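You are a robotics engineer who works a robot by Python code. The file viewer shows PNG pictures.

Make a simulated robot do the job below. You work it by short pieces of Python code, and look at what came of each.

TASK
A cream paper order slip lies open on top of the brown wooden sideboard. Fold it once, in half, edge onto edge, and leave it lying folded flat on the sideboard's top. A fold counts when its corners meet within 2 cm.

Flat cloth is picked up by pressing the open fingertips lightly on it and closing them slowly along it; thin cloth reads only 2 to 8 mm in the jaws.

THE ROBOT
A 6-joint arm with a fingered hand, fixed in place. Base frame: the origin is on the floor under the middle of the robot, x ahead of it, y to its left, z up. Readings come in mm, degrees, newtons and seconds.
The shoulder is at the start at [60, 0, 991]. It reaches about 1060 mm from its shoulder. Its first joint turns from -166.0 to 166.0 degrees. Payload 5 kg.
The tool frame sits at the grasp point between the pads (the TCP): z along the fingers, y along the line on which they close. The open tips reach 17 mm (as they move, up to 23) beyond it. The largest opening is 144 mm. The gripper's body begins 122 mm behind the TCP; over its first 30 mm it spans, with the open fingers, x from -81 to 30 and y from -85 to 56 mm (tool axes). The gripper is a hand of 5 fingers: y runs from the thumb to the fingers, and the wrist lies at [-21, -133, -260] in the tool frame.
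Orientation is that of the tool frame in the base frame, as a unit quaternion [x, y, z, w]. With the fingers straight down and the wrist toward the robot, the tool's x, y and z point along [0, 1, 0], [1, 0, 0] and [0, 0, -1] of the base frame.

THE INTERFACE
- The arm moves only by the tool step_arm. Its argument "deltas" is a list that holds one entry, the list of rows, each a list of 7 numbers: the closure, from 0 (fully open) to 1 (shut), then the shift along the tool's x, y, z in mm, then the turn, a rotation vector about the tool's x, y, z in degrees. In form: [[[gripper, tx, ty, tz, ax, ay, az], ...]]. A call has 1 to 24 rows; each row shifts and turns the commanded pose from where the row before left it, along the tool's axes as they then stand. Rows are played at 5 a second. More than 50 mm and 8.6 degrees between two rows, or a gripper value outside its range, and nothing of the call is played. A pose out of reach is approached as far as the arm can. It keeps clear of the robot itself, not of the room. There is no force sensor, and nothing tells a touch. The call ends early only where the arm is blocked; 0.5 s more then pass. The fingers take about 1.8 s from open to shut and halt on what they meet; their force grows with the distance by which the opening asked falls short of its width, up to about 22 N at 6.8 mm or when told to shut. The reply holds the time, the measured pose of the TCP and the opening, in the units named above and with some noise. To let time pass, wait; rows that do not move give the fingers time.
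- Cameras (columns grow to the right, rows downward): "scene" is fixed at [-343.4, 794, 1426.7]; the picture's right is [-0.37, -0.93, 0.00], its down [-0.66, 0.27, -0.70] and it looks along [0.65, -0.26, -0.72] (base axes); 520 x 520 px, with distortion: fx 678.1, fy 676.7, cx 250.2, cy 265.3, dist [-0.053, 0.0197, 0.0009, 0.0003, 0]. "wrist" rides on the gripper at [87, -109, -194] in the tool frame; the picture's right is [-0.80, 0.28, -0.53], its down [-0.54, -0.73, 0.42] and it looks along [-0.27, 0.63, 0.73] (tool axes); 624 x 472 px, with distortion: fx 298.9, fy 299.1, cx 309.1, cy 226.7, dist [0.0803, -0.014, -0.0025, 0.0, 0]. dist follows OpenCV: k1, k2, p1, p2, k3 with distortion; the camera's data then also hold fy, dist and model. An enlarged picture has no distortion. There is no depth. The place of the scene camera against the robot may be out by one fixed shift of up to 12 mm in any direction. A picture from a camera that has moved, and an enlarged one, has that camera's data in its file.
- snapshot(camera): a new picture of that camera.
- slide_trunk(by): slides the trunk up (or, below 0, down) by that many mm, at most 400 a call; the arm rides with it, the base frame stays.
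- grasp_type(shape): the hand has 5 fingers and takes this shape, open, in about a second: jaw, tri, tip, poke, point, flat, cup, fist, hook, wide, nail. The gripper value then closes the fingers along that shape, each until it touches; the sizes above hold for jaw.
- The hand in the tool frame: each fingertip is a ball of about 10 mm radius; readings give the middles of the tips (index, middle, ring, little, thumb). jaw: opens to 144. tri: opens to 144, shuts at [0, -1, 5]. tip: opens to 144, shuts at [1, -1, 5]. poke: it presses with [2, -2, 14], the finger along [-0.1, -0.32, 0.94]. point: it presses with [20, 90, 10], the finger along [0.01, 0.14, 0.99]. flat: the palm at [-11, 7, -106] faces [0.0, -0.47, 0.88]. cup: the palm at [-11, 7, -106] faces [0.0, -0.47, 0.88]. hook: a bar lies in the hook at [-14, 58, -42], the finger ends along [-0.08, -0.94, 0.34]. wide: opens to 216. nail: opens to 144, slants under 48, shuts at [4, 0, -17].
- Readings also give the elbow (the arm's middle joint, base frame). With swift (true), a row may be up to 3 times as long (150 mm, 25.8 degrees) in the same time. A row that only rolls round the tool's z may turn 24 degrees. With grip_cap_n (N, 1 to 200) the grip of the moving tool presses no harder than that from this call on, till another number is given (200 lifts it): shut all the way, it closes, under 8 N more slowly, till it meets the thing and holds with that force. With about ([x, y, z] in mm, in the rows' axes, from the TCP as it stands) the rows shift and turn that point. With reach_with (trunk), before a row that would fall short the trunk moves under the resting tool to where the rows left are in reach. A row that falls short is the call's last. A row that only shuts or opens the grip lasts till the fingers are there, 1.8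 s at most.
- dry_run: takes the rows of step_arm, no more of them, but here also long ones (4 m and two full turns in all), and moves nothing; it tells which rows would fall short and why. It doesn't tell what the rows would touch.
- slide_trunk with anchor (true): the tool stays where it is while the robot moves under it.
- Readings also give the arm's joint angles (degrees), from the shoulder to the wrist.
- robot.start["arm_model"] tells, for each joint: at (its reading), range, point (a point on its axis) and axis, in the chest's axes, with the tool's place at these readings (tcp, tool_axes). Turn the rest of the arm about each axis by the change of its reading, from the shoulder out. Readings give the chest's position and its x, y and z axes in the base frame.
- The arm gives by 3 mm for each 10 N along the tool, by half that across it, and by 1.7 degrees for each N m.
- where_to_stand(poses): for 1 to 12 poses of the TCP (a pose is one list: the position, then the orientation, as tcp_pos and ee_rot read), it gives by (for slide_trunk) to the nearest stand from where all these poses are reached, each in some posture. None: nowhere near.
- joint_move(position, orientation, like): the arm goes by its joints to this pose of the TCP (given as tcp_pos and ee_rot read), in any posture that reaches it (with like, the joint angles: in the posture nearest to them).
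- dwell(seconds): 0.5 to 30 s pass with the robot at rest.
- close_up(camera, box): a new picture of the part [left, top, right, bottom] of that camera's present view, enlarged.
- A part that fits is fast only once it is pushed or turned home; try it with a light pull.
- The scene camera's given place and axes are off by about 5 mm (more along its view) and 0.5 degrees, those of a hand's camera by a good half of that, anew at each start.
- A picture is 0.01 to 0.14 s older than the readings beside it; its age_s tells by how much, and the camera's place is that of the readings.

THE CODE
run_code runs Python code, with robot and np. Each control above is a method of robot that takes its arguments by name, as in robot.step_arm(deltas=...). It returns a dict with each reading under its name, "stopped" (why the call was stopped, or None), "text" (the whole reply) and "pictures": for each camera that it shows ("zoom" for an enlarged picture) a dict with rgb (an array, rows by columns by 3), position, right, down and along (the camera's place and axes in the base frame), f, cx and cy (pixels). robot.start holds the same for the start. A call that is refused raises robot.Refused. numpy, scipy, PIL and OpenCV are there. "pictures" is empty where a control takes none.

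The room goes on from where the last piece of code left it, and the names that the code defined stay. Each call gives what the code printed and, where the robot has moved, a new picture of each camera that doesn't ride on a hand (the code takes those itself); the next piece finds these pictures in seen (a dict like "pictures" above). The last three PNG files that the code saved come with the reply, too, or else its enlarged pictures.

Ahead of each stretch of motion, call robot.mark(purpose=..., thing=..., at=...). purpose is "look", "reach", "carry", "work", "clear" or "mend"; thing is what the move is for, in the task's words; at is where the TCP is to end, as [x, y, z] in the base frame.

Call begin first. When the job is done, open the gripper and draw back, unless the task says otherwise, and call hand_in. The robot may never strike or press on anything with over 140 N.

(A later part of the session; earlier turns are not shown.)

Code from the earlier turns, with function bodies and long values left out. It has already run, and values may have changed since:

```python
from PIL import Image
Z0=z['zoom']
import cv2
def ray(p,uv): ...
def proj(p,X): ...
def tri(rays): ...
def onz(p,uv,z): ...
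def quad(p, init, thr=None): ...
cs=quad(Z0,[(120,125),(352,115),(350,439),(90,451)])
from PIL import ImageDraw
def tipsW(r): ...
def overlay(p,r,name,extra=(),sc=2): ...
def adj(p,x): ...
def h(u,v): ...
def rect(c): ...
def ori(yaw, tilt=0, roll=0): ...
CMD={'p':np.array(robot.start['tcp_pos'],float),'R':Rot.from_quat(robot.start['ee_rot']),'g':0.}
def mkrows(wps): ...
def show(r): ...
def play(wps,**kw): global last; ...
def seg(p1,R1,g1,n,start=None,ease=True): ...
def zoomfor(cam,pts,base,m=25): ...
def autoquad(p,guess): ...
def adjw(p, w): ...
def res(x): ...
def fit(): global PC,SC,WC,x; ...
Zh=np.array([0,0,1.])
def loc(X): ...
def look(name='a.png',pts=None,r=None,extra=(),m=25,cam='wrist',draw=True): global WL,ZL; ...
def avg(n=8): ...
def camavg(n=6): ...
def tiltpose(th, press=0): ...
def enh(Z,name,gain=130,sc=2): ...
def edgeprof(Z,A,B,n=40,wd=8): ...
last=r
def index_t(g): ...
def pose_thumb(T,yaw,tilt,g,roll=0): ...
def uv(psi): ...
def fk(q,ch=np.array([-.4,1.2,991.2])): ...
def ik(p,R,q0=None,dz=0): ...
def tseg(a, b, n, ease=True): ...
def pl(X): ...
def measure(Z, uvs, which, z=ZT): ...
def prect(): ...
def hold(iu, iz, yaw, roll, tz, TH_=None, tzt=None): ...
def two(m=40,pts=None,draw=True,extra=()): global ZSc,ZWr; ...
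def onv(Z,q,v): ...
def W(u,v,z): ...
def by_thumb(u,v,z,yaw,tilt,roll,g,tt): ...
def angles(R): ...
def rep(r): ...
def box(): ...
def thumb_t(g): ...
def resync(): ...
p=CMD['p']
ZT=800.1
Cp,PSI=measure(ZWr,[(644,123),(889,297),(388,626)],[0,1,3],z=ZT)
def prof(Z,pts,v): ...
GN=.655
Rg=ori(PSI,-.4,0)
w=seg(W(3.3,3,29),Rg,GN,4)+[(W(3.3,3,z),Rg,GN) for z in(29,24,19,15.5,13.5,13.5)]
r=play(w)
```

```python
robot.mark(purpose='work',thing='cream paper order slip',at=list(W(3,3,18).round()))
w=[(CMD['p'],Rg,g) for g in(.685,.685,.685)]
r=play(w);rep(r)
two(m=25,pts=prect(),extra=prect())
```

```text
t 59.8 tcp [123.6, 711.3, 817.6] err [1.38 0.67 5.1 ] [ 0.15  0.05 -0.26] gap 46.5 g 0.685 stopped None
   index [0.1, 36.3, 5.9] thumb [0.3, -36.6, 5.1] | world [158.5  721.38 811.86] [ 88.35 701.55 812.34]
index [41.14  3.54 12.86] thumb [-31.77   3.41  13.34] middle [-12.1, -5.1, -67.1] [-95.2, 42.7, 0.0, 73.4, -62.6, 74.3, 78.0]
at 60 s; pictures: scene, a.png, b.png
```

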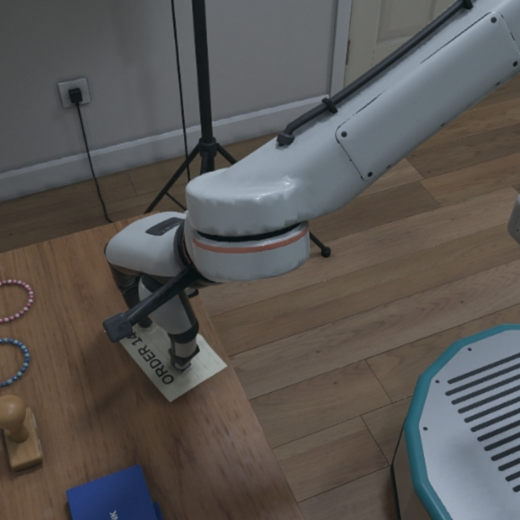

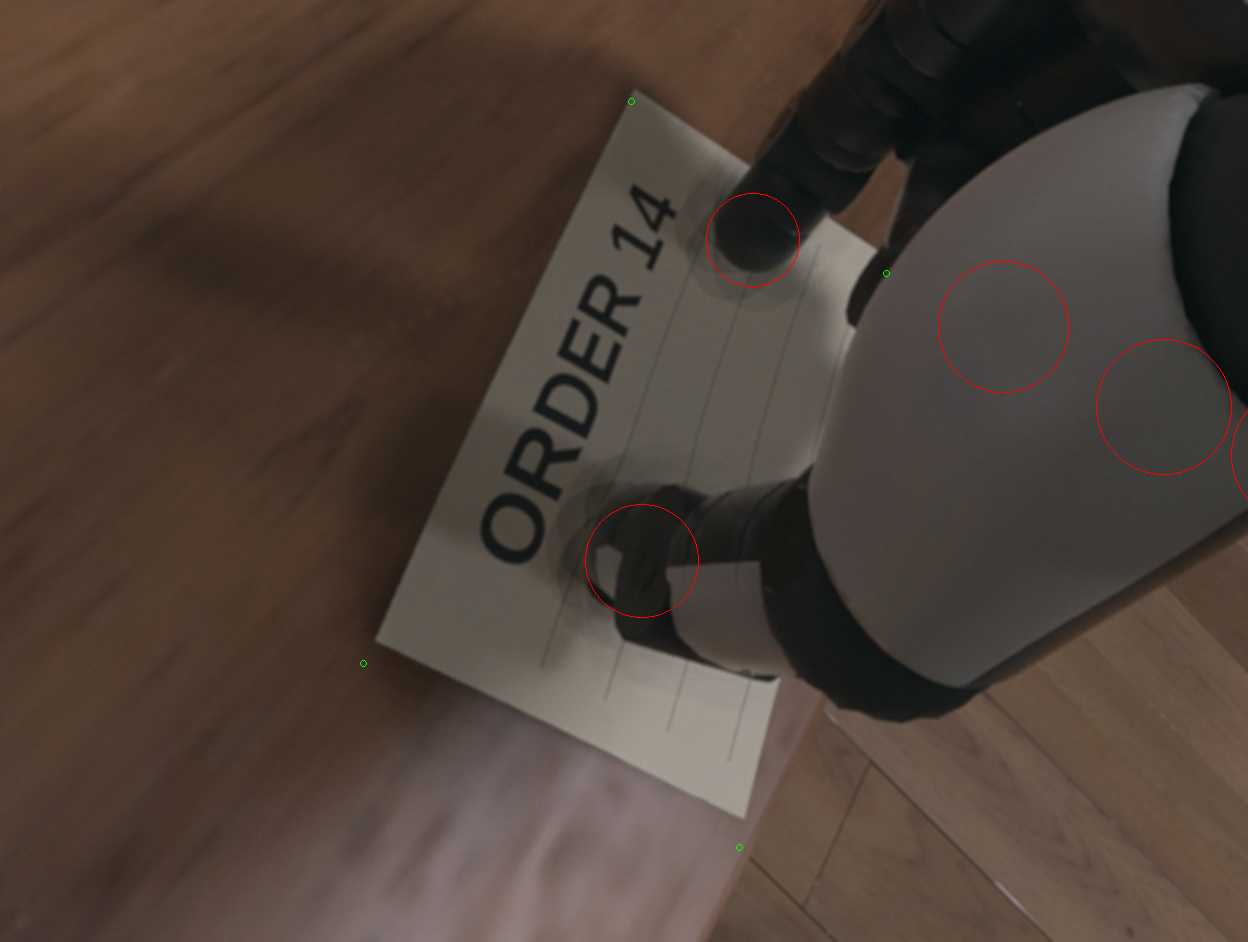

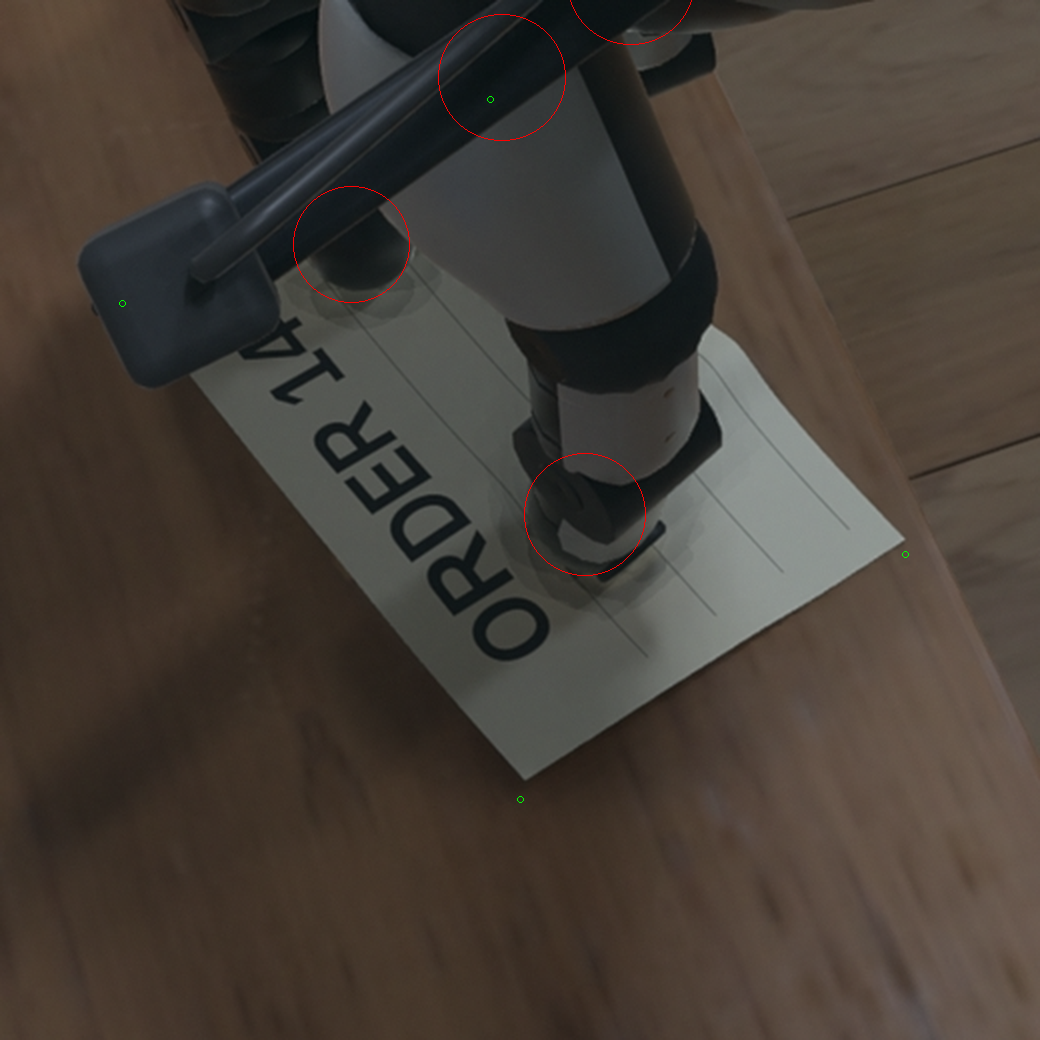

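```python
Cp,PSI=measure(ZWr,[(635,90),(745,819),(375,640)],[0,2,3],z=ZT);Up,Vp=uv(PSI);rep(last)
w=[(CMD['p'],Rg,g) for g in(.735,.735,.735)]
r=play(w);rep(r)
two(m=25,pts=prect(),extra=prect())
```

```text
paper [123.55 708.29  15.98] res [ 0.34  0.33 -0.27 -0.38 -0.07  0.05]
index [37.2   2.96 12.86] thumb [-35.7    3.21  13.34] middle [-12.1, -5.1, -67.1] [-95.2, 42.7, 0.0, 73.4, -62.6, 74.3, 78.0]
t 61.1 tcp [123.2, 710.7, 815.0] err [0.98 0.07 2.5 ] [-0.15 -0.16 -0.33] gap 26.2 g 0.735 stopped None
   index [1.1, 20.5, 5.3] thumb [0.0, -20.0, 2.6] | world [142.65 717.41 809.89] [104.   705.18 812.21]
index [20.88  3.51 10.89] thumb [-19.65   2.39  13.21] middle [-11.8, -5.5, -78.3] [-95.4, 42.7, 0.0, 73.7, -63.0, 74.3, 78.4]
at 61 s; pictures: scene, a.png, b.png
```

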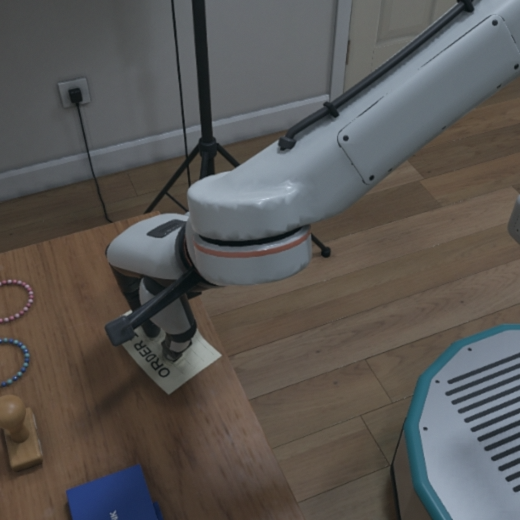

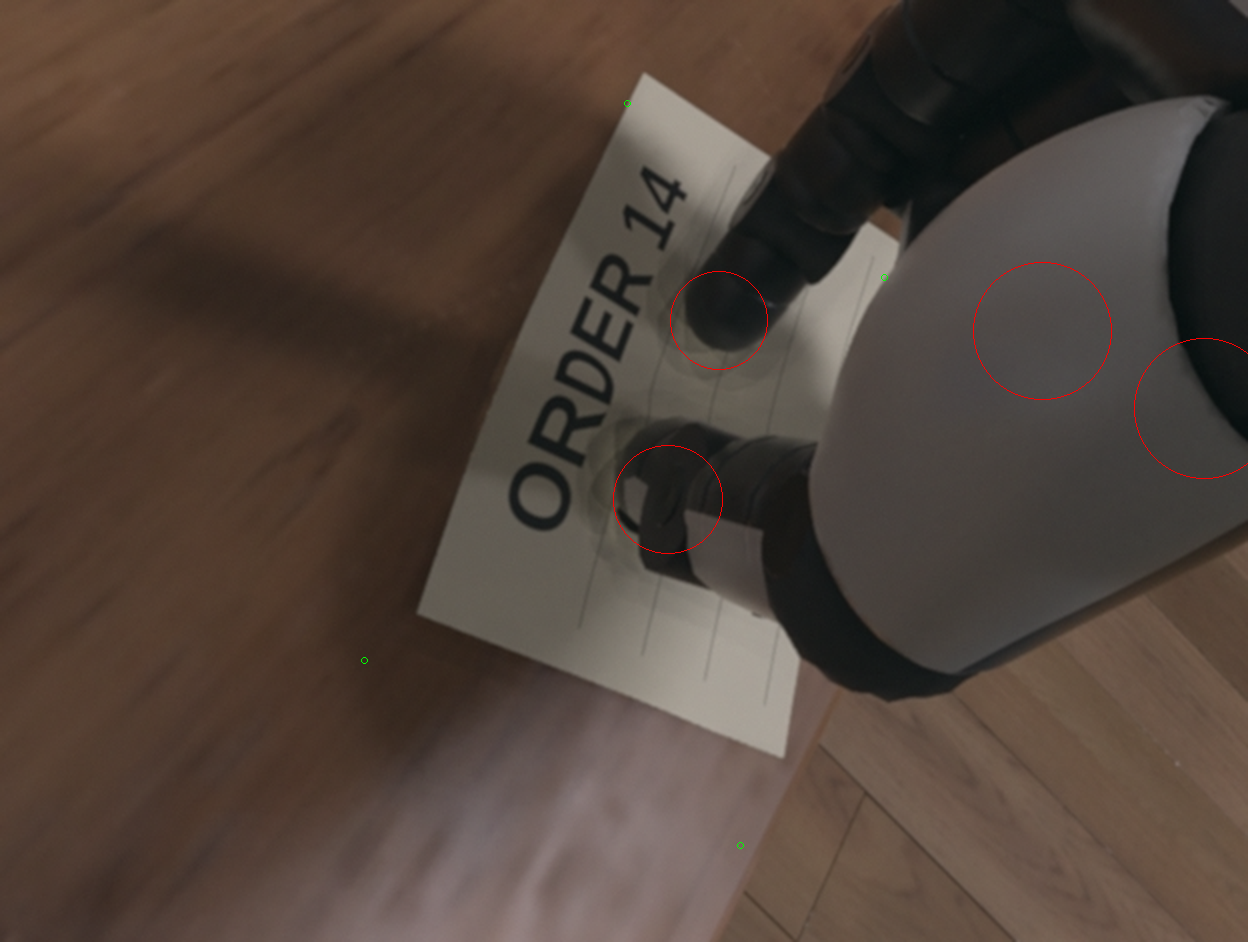

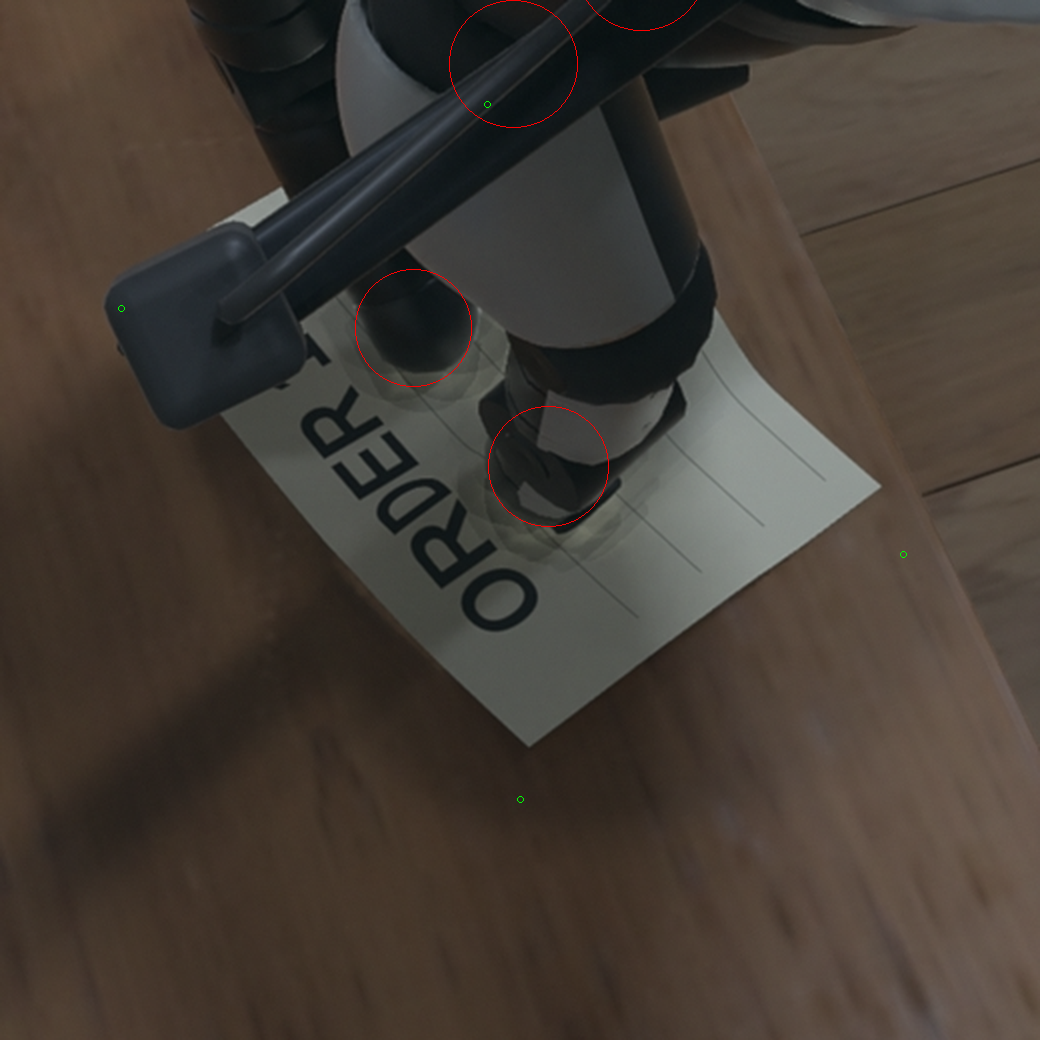

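```python
for z in(800.1,805,810,815):
    a=onz(ZWr,h(417,613),z);b=onz(ZWr,h(784,758),z);a2=onz(ZSc,h(528,747),z);b2=onz(ZSc,h(881,487),z)
    print(z,pl(a),pl(b),np.linalg.norm(a-b).round(1),'|',pl(a2),pl(b2),np.linalg.norm(a2-b2).round(1))
print(pl(onz(ZWr,h(644,72),ZT)))
look('a.png',pts=prect()+Up*8,m=8,draw=False);enh(ZL,'a.png',130);Za=ZL
look('b.png',pts=prect()+Up*8,m=4,cam='scene',draw=False);enh(ZL,'b.png',130);Zb=ZL
```

```text
800.1 [-53.56  33.41   1.1 ] [-46.81 -42.54   1.1 ] 76.2 | [-55.98  31.7    1.1 ] [-49.96 -43.45   1.1 ] 75.4
805 [-54.91  34.73   6.  ] [-48.33 -39.44   6.  ] 74.5 | [-58.92  33.08   6.  ] [-52.95 -41.48   6.  ] 74.8
810 [-56.3   36.09  11.  ] [-49.87 -36.28  11.  ] 72.7 | [-61.92  34.48  11.  ] [-56.   -39.47  11.  ] 74.2
815 [-57.68  37.44  16.  ] [-51.42 -33.12  16.  ] 70.8 | [-64.92  35.88  16.  ] [-59.05 -37.46  16.  ] 73.6
[74.   37.84  1.1 ]
at 61 s; pictures: a.png, b.png
```

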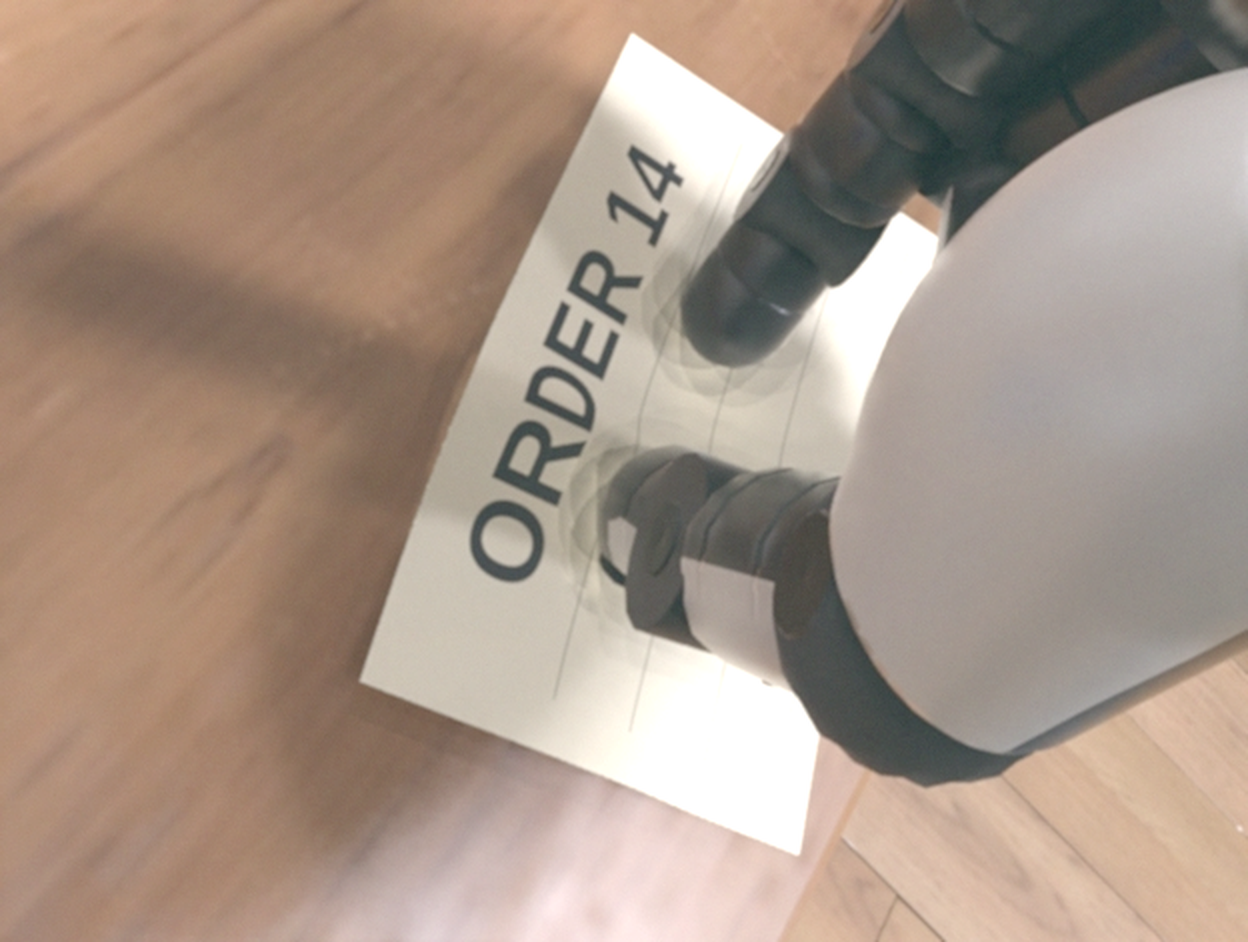

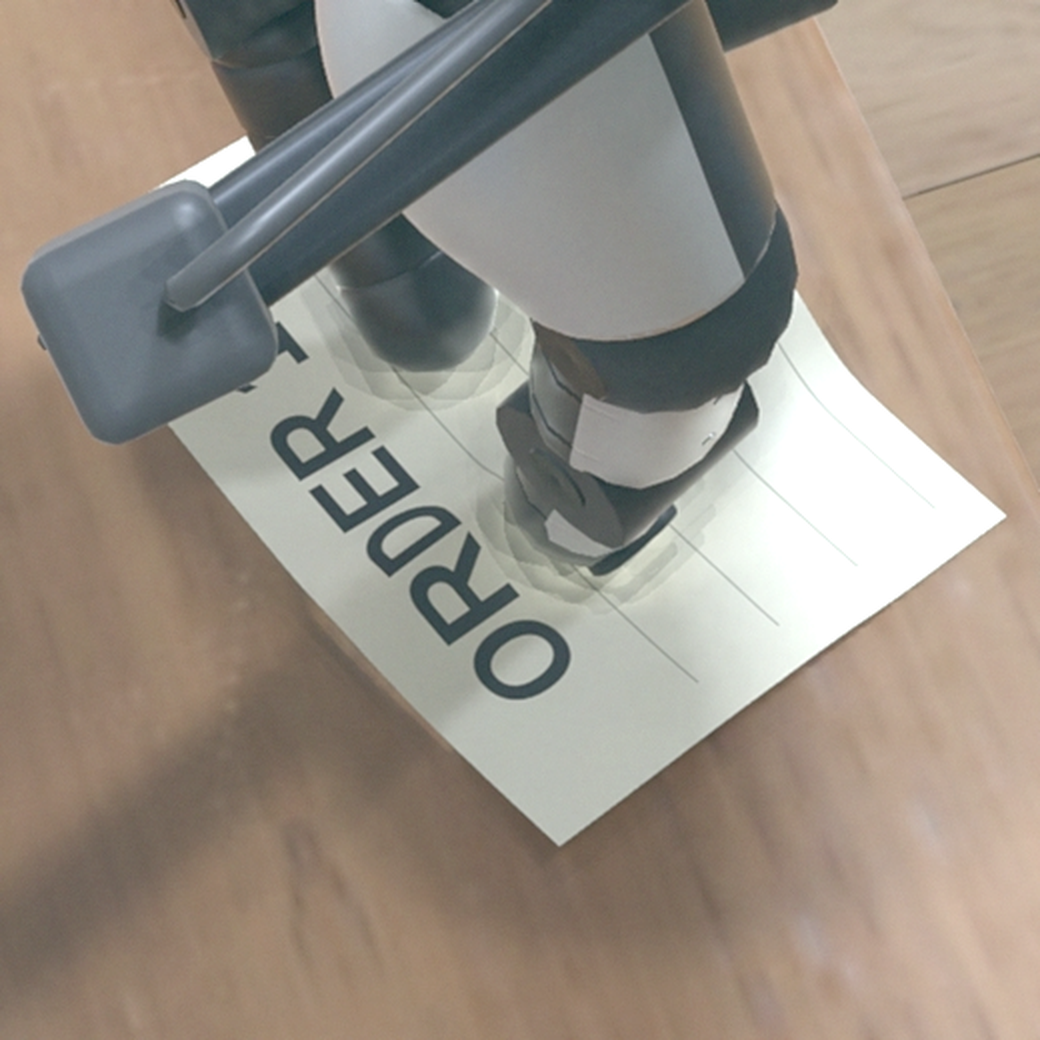

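```python
robot.mark(purpose='mend',thing='cream paper order slip',at=list(W(8,4,29).round()))
p=CMD['p'];GW=.35
w=[(p+Zh*9,Rg,.735),(p+Zh*15,Rg,.70)]+seg(W(8,4,29),ori(PSI,-.2,0),GW,4,start=(p+Zh*15,Rg,.70))
w+=[w[-1]]
r=play(w);rep(r)
two(m=25,pts=prect()+Up*6,extra=prect())
```

```text
t 63.2 tcp [131.4, 712.3, 828.4] err [ 1.26 -2.04  0.4 ] [-0.1  -0.21 -0.03] gap 91.5 g 0.35 stopped None
   index [-0.3, 56.5, 6.7] thumb [0.4, -57.4, 4.0] | world [185.83 727.58 822.  ] [ 76.14 696.85 824.1 ]
index [65.18  1.4  23.  ] thumb [-48.73   2.05  25.1 ] middle [-12.1, -5.0, -67.0] [-94.5, 42.3, 0.0, 72.4, -62.5, 75.1, 76.1]
at 63 s; pictures: scene, a.png, b.png
```

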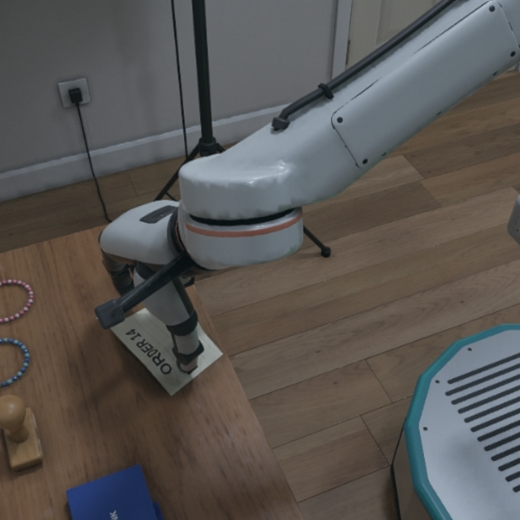

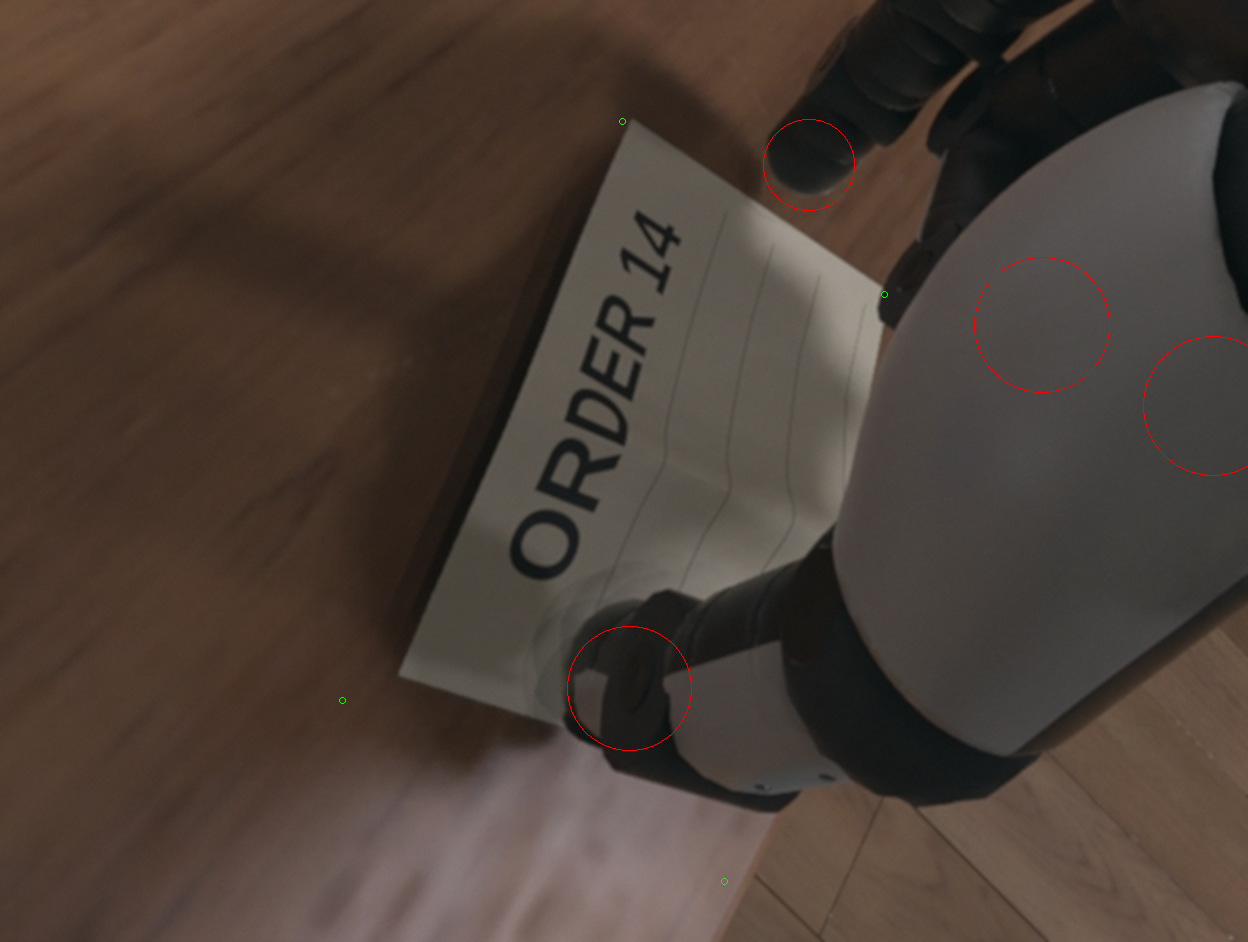

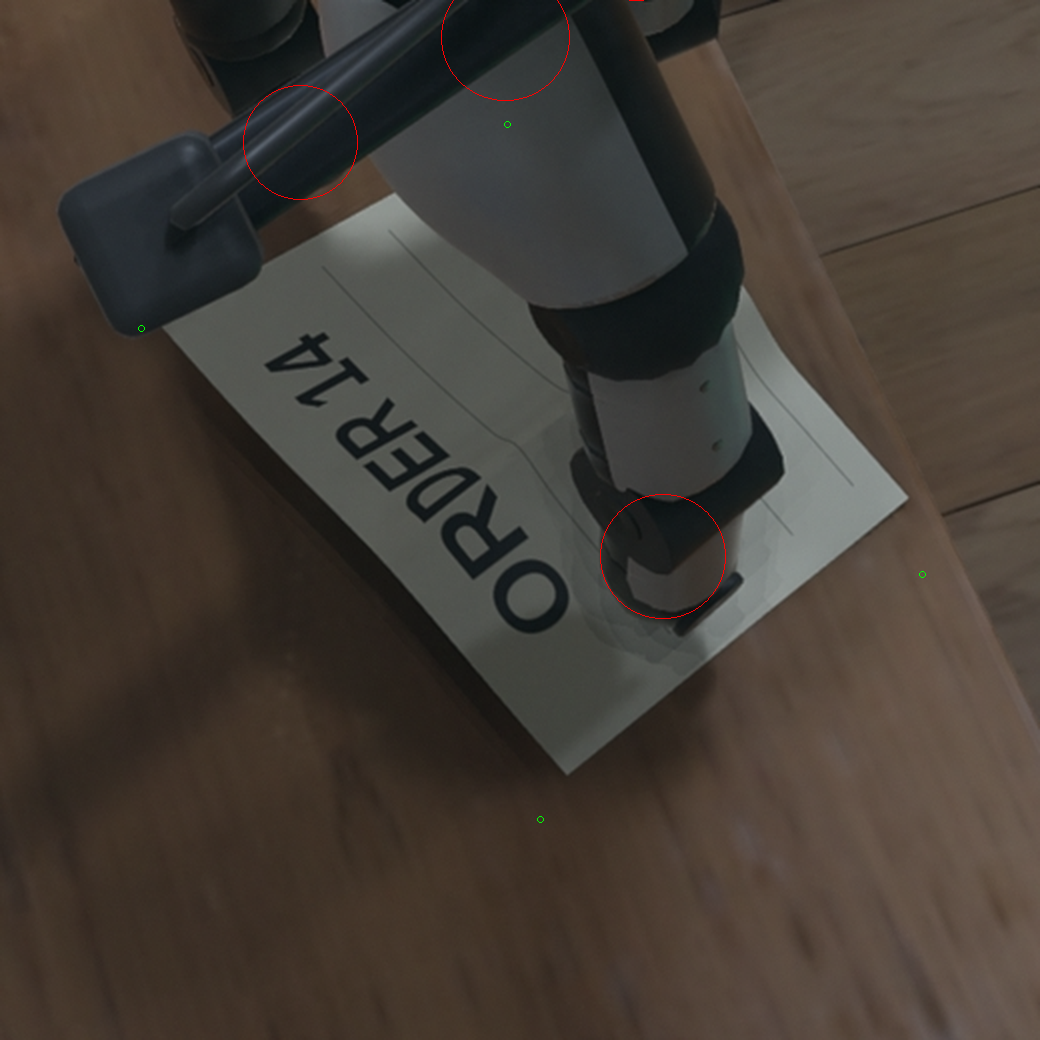

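```python
print([pl(onz(ZWr,h(*q),ZT)) for q in[(632,119),(884,290),(399,675),(556,722)]],[pl(onz(ZSc,h(*q),ZT)) for q in[(908,497),(567,775)]])
Cp,PSI=measure(ZWr,[(632,119),(884,290)],[0,1],z=ZT);Up,Vp=uv(PSI)
prof(ZWr,[(632,119),(570,270),(520,385),(490,455),(440,580),(399,675)],38.1)
prof(ZWr,[(726,212),(690,330),(667,420),(664,463),(630,535),(600,603)],9.5)
prof(ZWr,[(773,243),(742,340),(727,440),(729,492),(700,550),(682,587)],-4)
prof(ZWr,[(819,276),(795,380),(787,470),(794,522),(763,570)],-17.6)
prof(ZWr,[(866,304),(849,390),(844,470)],-31.2)
look('a.png',pts=prect(),m=8,draw=False);enh(ZL,'a.png',140);Za=ZL
look('b.png',pts=prect(),m=4,cam='scene',draw=False);enh(ZL,'b.png',150);Zb=ZL
```

```text
[array([65.57, 36.45,  1.1 ]), array([ 64.57, -37.76,   1.1 ]), array([-56.62,  31.37,   1.1 ]), array([-52.47,   2.43,   1.1 ])] [array([-49.05, -45.64,   1.1 ]), array([-59.16,  30.11,   1.1 ])]
paper [125.01 708.92  15.21] res [-0.26  0.96  0.26 -0.96]
v 38.1 [[60.2, 4.3], [14.1, 14.4], [-13.0, 18.6], [-27.4, 21.2], [-50.2, 27.1], [-64.8, 29.4]]
v 9.5 [[53.3, 4.5], [19.1, 11.0], [-3.6, 17.4], [-14.1, 23.7], [-27.3, 21.0], [-39.3, 19.4]]
v -4 [[53.8, 3.9], [26.6, 6.3], [0.0, 16.1], [-12.9, 24.5], [-23.4, 20.9], [-29.9, 18.9]]
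v -17.6 [[53.4, 3.9], [23.9, 8.6], [0.6, 17.4], [-12.1, 26.1], [-20.4, 20.1]]
v -31.2 [[54.0, 4.2], [29.6, 7.8], [8.5, 15.0]]
at 63 s; pictures: a.png, b.png
```

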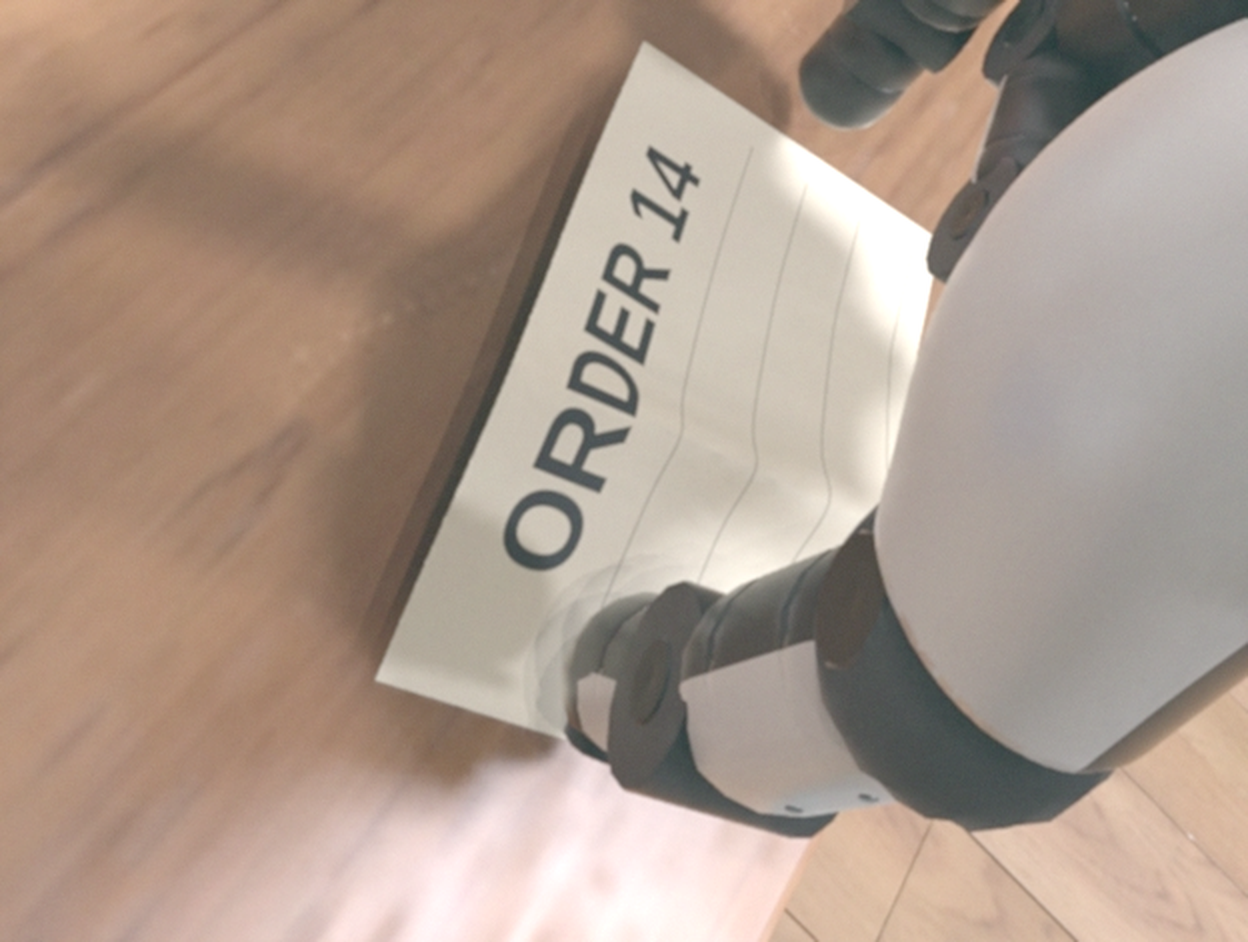

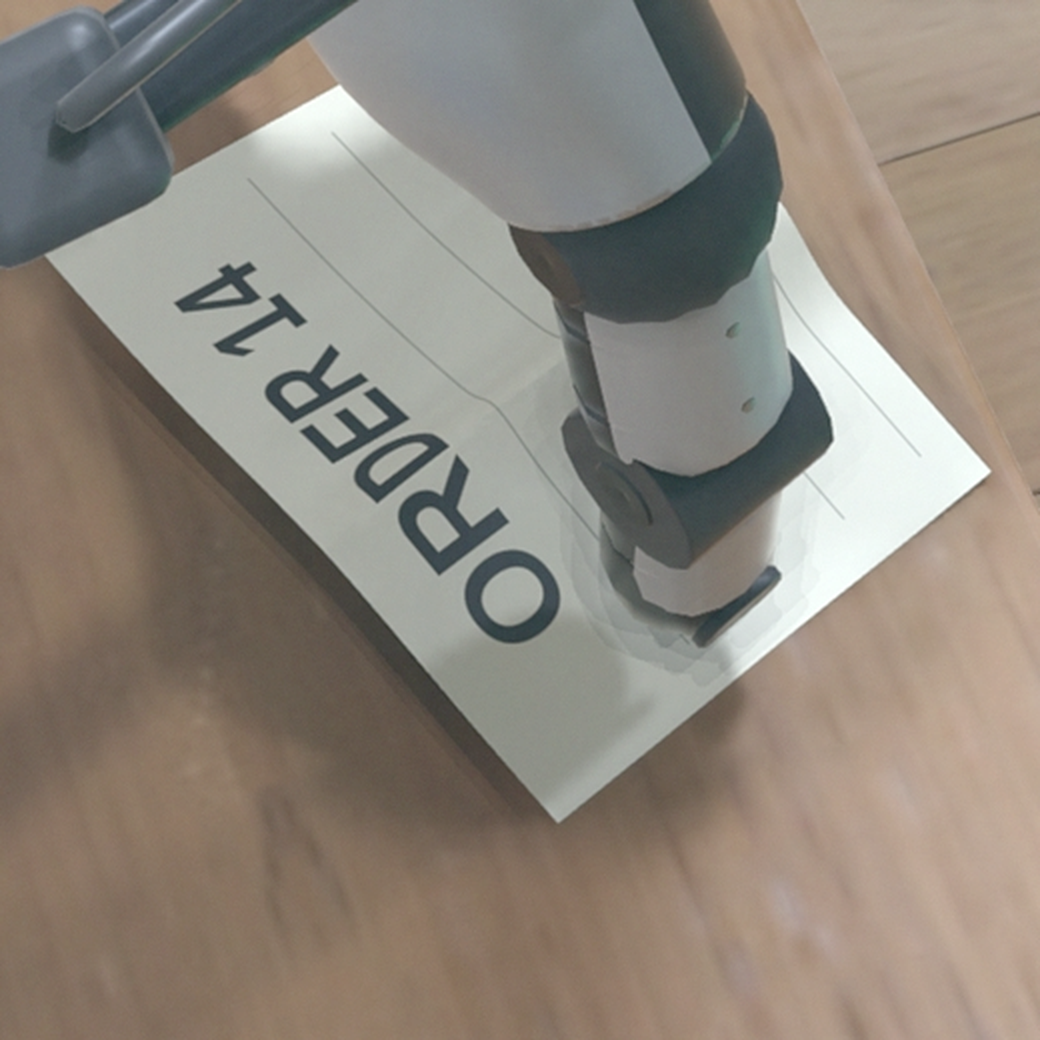

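```python
ZA=look('a.png',pts=[W(-35,20,12),W(25,-30,12),W(25,20,5),W(-35,-20,12)],m=3,draw=False)
im=ZA['rgb'].astype(float).mean(2);lo,hi=np.percentile(im[im>60],[2,99])
Image.fromarray((255*np.clip((im-lo)/(hi-lo),0,1)).astype(np.uint8)).resize((1248,944),Image.LANCZOS).save('a.png')
# flat sheet map from the first scene zoom
Hf=cv2.getPerspectiveTransform(np.float32(cs),np.float32([[63.5,38.1],[63.5,-38.1],[-63.5,-38.1],[-63.5,38.1]]))
S=np.array([[8,0,508.],[0,-8,305],[0,0,1]])
flat=cv2.warpPerspective(Z0['rgb'],S@Hf,(1016,610));im=Image.fromarray(flat);d=ImageDraw.Draw(im)
for s in range(-60,61,10):d.line([(508+8*s,0),(508+8*s,30)],fill=(255,0,0));d.text((508+8*s+2,32),str(s),fill=(255,0,0))
for v in range(-30,31,10):d.line([(0,305-8*v),(25,305-8*v)],fill=(255,0,0));d.text((28,300-8*v),str(v),fill=(255,0,0))
im.save('b.png')
```

```text
at 63 s; pictures: a.png, b.png
```

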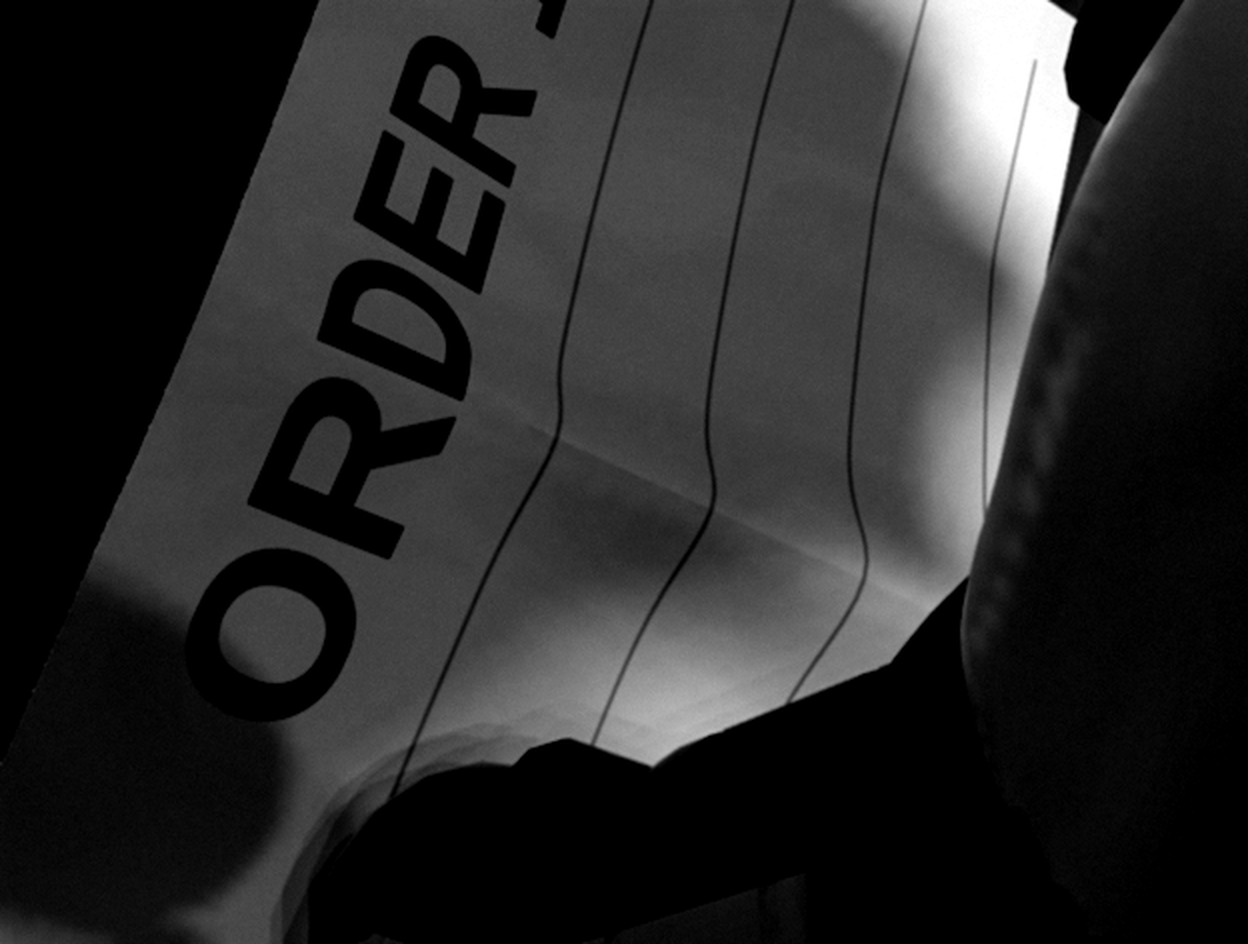

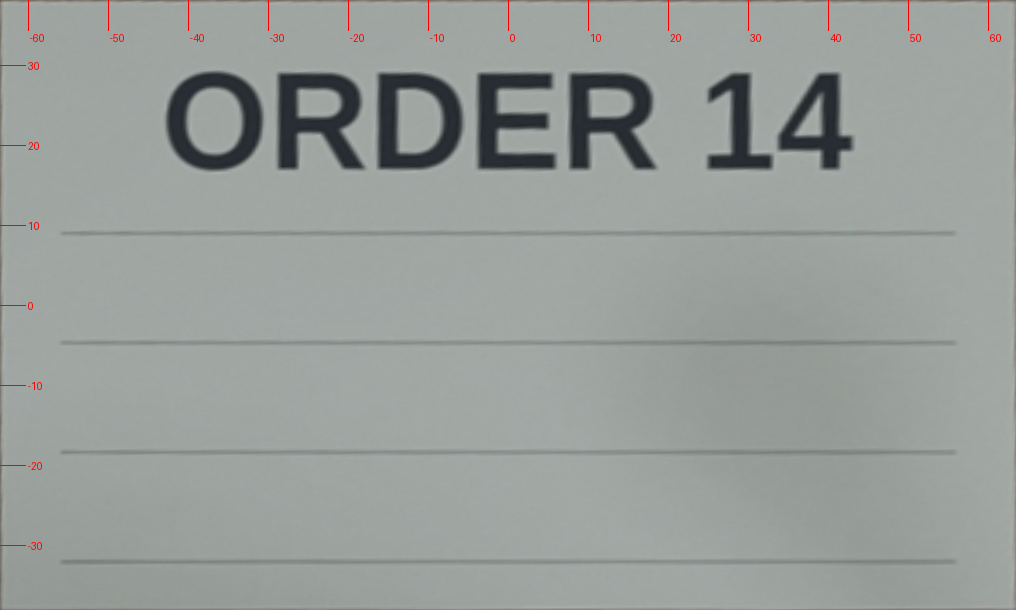

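```python
import time,shutil,os,importlib.util
print(os.cpu_count(), [ (m,importlib.util.find_spec(m) is not None) for m in('numba','matplotlib')], shutil.which('gcc'), shutil.which('cc'))
```

```text
2 [('numba', False), ('matplotlib', False)] None None
at 63 s; pictures: none, as the robot has not moved
```

```python
src=r'''
import numpy as np, scipy.sparse as sp, scipy.linalg as sl, copy
from PIL import Image, ImageDraw
NS,NV=17,11
def nrm(a): return np.sqrt((a*a).sum(-1))
class Sheet:
    def __init__(s,thy=28,diag='alt',ks=8.,mut=.35,muf=1.2,mup=.4,Lb=70,soft=0.):
        S,V=np.meshgrid(np.linspace(-63.5,63.5,NS),np.linspace(-38.1,38.1,NV),indexing='ij')
        s.t=.6;s.m=np.c_[S.ravel(),V.ravel()];s.x=np.c_[s.m,np.full(NS*NV,s.t)]
        T=[]
        for i in range(NS-1):
            for j in range(NV-1):
                a,b,c,d=i*NV+j,(i+1)*NV+j,(i+1)*NV+j+1,i*NV+j+1
                T+=[(a,b,c),(a,c,d)] if (diag=='uni' or (i+j)%2==0) else [(a,b,d),(b,c,d)]
        s.T=np.array(T);E={}
        for t in T:
            for k in range(3):E[(t[k],t[(k+1)%3])]=t[(k+2)%3]
        s.E=np.array(sorted({tuple(sorted(e)) for e in E}));s.l0=nrm(s.x[s.E[:,0]]-s.x[s.E[:,1]])
        s.H=np.array([(a,b,E[(a,b)],E[(b,a)]) for a,b in E if a<b and (b,a) in E])
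        le=nrm(s.x[s.H[:,0]]-s.x[s.H[:,1]]);s.kb=le**2/(7.94*7.62);s.th0=np.zeros(len(s.H))
        s.thy0=np.radians(thy)*np.where(le>9,.75,1);s.soft=soft;s.acc=np.zeros(len(s.H))
        s.ks,s.mut,s.muf,s.mup=ks,mut,muf,mup;s.g=127*76.2/Lb**3/(NS*NV)
        n=NS*NV;s.n=n
        s.SI=np.r_[np.c_[np.arange(n),np.arange(n),np.arange(n)],np.c_[s.E,s.E[:,0]],s.T]
        s.SW=np.r_[np.tile([1.,0,0],(n,1)),np.tile([.5,.5,0],(len(s.E),1)),np.full((len(T),3),1/3)]
        s.kc=3.;s.F=None;s.floor=lambda x:np.zeros(len(x));s.selfc=True;s.side=-1
        s.far=nrm(s.m[:,None,:]-s.m[s.T].mean(1)[None])>10
    def ang(s,x,grad=False):
        a,b,c,d=(x[s.H[:,k]] for k in range(4));e=b-a;le=nrm(e)
        n1=np.cross(e,c-a);n2=np.cross(d-a,e);A1=nrm(n1);A2=nrm(n2);u1=n1/A1[:,None];u2=n2/A2[:,None]
        th=np.arctan2((np.cross(u1,u2)*e).sum(1)/le,(u1*u2).sum(1))
        th=s.th0+(th-s.th0+np.pi)%(2*np.pi)-np.pi
        if not grad:return th
        gc=-u1*(le/A1)[:,None];gd=-u2*(le/A2)[:,None]
        wc=(((c-a)*e).sum(1)/le**2)[:,None];wd=(((d-a)*e).sum(1)/le**2)[:,None]
        return th,np.stack([-(1-wc)*gc-(1-wd)*gd,-wc*gc-wd*gd,gc,gd],1)
    def contacts(s,x,F,F0):
        # rows: idx(4), weights(4), normal, gap, mu, velocity of the other body
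        out=[];i=np.nonzero(x[:,2]<s.t+2)[0]
        out.append((np.c_[i,i,i,i],np.tile([1.,0,0,0],(len(i),1)),np.tile([0,0,1.],(len(i),1)),x[i,2]-s.t,np.full(len(i),s.mut),np.zeros((len(i),3))))
        P=(x[s.SI]*s.SW[:,:,None]).sum(1)
        for k,(c,ax,r,mu) in enumerate(F):
            q=P-c;l=np.clip(q@ax,0,50);dv=q-l[:,None]*ax;d=nrm(dv);i=np.nonzero(d<r+s.t+2)[0]
            c0,ax0=F0[k][:2];om=np.cross(ax0,ax)
            out.append((np.c_[s.SI[i],s.SI[i,0]],np.c_[s.SW[i],np.zeros(len(i))],dv[i]/d[i,None],d[i]-r-s.t,np.full(len(i),mu),(c-c0)+np.cross(om,q[i])))
        if s.selfc:
            A,B,C=(x[s.T[:,k]] for k in range(3));ce=(A+B+C)/3
            i,j=np.nonzero((((x[:,None]-ce[None])**2).sum(-1)<49)&s.far)
            if len(i):
                e1=B[j]-A[j];e2=C[j]-A[j];n=np.cross(e1,e2);a2=(n*n).sum(1);q=x[i]-A[j]
                w2=(np.cross(e1,q)*n).sum(1)/a2;w1=(np.cross(q,e2)*n).sum(1)/a2;n=s.side*n/np.sqrt(a2)[:,None];d=(q*n).sum(1)
                k=(w1>-.03)&(w2>-.03)&(w1+w2<1.03)&(np.abs(d)<3.5)
                out.append((np.c_[i,s.T[j]][k],np.c_[np.ones(len(i)),-(1-w1-w2),-w1,-w2][k],n[k],d[k]-2*s.t,np.full(k.sum(),s.mup),np.zeros((k.sum(),3))))
        return [np.concatenate(z) for z in zip(*out)]
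    def step(s,F,it=10,damp=2e-5):
        F0=s.F if s.F is not None and len(s.F)==len(F) else F;s.F=F;x0=s.x.copy();x=s.x+getattr(s,'v',0)*.8;n3=3*s.n
        thy=s.thy0*(1-s.soft*np.clip(np.abs(s.th0)/1.5,0,1))
        def rows(I,G):
            m=len(I);k=I.shape[1]*3
            return sp.csr_matrix((G.reshape(-1),(3*I[:,:,None]+np.arange(3)).reshape(-1),np.arange(m+1)*k),shape=(m,n3))
        for _ in range(it):
            d=x[s.E[:,0]]-x[s.E[:,1]];l=nrm(d);u=d/l[:,None]
            Js=[rows(s.E,np.stack([u,-u],1))];R=[l-s.l0];Wt=[np.full(len(l),s.ks)]
            th,G=s.ang(x,True);e=th-s.th0;Js.append(rows(s.H,G));R.append(e);Wt.append(s.kb*(.02+.98*np.minimum(1,thy/np.maximum(np.abs(e),1e-9))))
            I,w,nn,gap,mu,vb=s.contacts(x,F,F0);k=gap<1e-4;I,w,nn,gap,mu,vb=I[k],w[k],nn[k],gap[k],mu[k],vb[k]
            N=s.kc*np.maximum(-gap,0)
            Js.append(rows(I,w[:,:,None]*nn[:,None,:]));R.append(gap);Wt.append(np.full(len(gap),s.kc))
            dx=((x-x0)[I]*w[:,:,None]).sum(1)-vb;dt=dx-(dx*nn).sum(1)[:,None]*nn
            wf=np.minimum(mu*N/np.maximum(nrm(dt),.02),s.kc)
            t1=np.cross(nn,[.31,.83,.46]);t1/=nrm(t1)[:,None]+1e-12;t2=np.cross(nn,t1)
            for t in(t1,t2):Js.append(rows(I,w[:,:,None]*t[:,None,:]));R.append((dx*t).sum(1));Wt.append(wf)
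            J=sp.vstack(Js).tocsr();R=np.concatenate(R);Wt=np.concatenate(Wt)
            g=J.T@(Wt*R)+damp*(x-x0).ravel();g[2::3]+=s.g
            Hs=(J.T@sp.diags(Wt)@J).toarray();Hs[np.diag_indices(n3)]+=damp+1e-4
            dxx=-sl.cho_solve(sl.cho_factor(Hs,check_finite=False),g,check_finite=False).reshape(-1,3)
            mx=np.abs(dxx).max();x=x+dxx*min(1,.8/max(mx,1e-9))
        e=s.ang(x)-s.th0;s.th0+=np.sign(e)*np.maximum(np.abs(e)-thy,0);s.v=x-x0;s.x=x
    def creases(s):
        m=s.m[s.H[:,:2]];k=np.abs(m[:,0,0]-m[:,1,0])<.1;M=np.zeros((NS,NV-1))
        for a,t in zip(s.H[k],s.th0[k]):M[a[0]//NV,min(a[0]%NV,a[1]%NV)]=np.degrees(t)
        return M
    def setline(s,i,angs):
        m=s.m[s.H[:,:2]]
        for k in np.nonzero(np.abs(m[:,0,0]-m[:,1,0])<.1)[0]:
            a=s.H[k]
            if a[0]//NV==i:s.th0[k]=np.radians(angs[min(a[0]%NV,a[1]%NV)])
    def draw(s,label='',sc=2.0):
        im=Image.new('RGB',(320,330),'white');d=ImageDraw.Draw(im);X=s.x.reshape(NS,NV,3);c=s.x.mean(0)
        f=lambda p:(160+sc*(p[0]-c[0]),115-sc*(p[1]-c[1]));g=lambda p:(160+sc*(p[0]-c[0]),325-sc*p[2])
        for i in range(NS):d.line([f(p) for p in X[i]],fill=(255,0,0) if i==8 else (170,170,170))
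        for j in range(NV):d.line([f(p) for p in X[:,j]],fill=(170,170,170))
        d.line([(0,325),(320,325)],fill=0)
        for j,col in((0,(0,0,255)),(5,(0,0,0)),(10,(0,160,0))):
            d.line([g(p) for p in X[:,j]],fill=col);u=g(X[8,j]);d.ellipse([u[0]-2,u[1]-2,u[0]+2,u[1]+2],fill=(255,0,0))
        for cc,ax,r,mu in s.F or []:
            for q in(f,g):u=q(cc);d.ellipse([u[0]-r*sc,u[1]-r*sc,u[0]+r*sc,u[1]+r*sc],outline=(200,120,0))
        d.text((3,3),label,fill=0);return im
def fing(u,v,z,slant,r,mu=1.2):
    a=np.radians(slant);return (np.array([u,v,z],float),np.array([np.sin(a),0,np.cos(a)]),r,mu)
def run(s,A,B,n,it=8):
    A=np.array(A,float);B=np.array(B,float)
    for k in range(1,n+1):s.step([fing(*q) for q in A+(B-A)*k/n],it)
def sheet(ims,name,cols=4):
    R=Image.new('RGB',(320*cols,330*((len(ims)+cols-1)//cols)),'white')
    for k,i in enumerate(ims):R.paste(i,(320*(k%cols),330*(k//cols)))
    R.save(name)
'''
open('shell.py','w').write(src)
import importlib,sys
sys.path.insert(0,os.getcwd())
import shell;importlib.reload(shell)
from shell import Sheet,run,sheet,fing
t0=time.time()
s=Sheet()
def pair(ut,ui,v,dz=0,pen=.35):return [[ut,v,10.5+1.2-pen+dz,-25,10.5],[ui,v,9+1.2-pen+dz,28,9]]
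s.x[:,2]+=.8*np.exp(-((s.m[:,0]+15)/25)**2)
A=pair(-60,32,-2);run(s,A,A,1,2);ims=[]
for a,b in((0,7),(7,14),(14,20)):
    run(s,pair(-60+a,32-a,-2),pair(-60+b,32-b,-2),14);ims.append(s.draw('close %d'%b))
print(time.time()-t0)
run(s,pair(-40,12,-2),pair(-62,34,-2,dz=10),25);s.F=None
for k in range(8):s.step([])
ims.append(s.draw('free'));sheet(ims,'sim.png');print(s.creases()[3:10].round(0),time.time()-t0)
```

```text
3.514310598373413
[[0. 0. 0. 0. 0. 0. 0. 0. 0. 0.]
 [0. 0. 0. 0. 0. 0. 0. 0. 0. 0.]
 [0. 0. 0. 0. 0. 0. 0. 0. 0. 0.]
 [0. 0. 0. 0. 0. 0. 0. 0. 0. 0.]
 [0. 0. 0. 0. 0. 0. 0. 0. 0. 0.]
 [0. 0. 0. 0. 0. 0. 0. 0. 0. 0.]
 [0. 0. 0. 0. 0. 0. 0. 0. 0. 0.]] 6.475042104721069
at 63 s; pictures: sim.png
```

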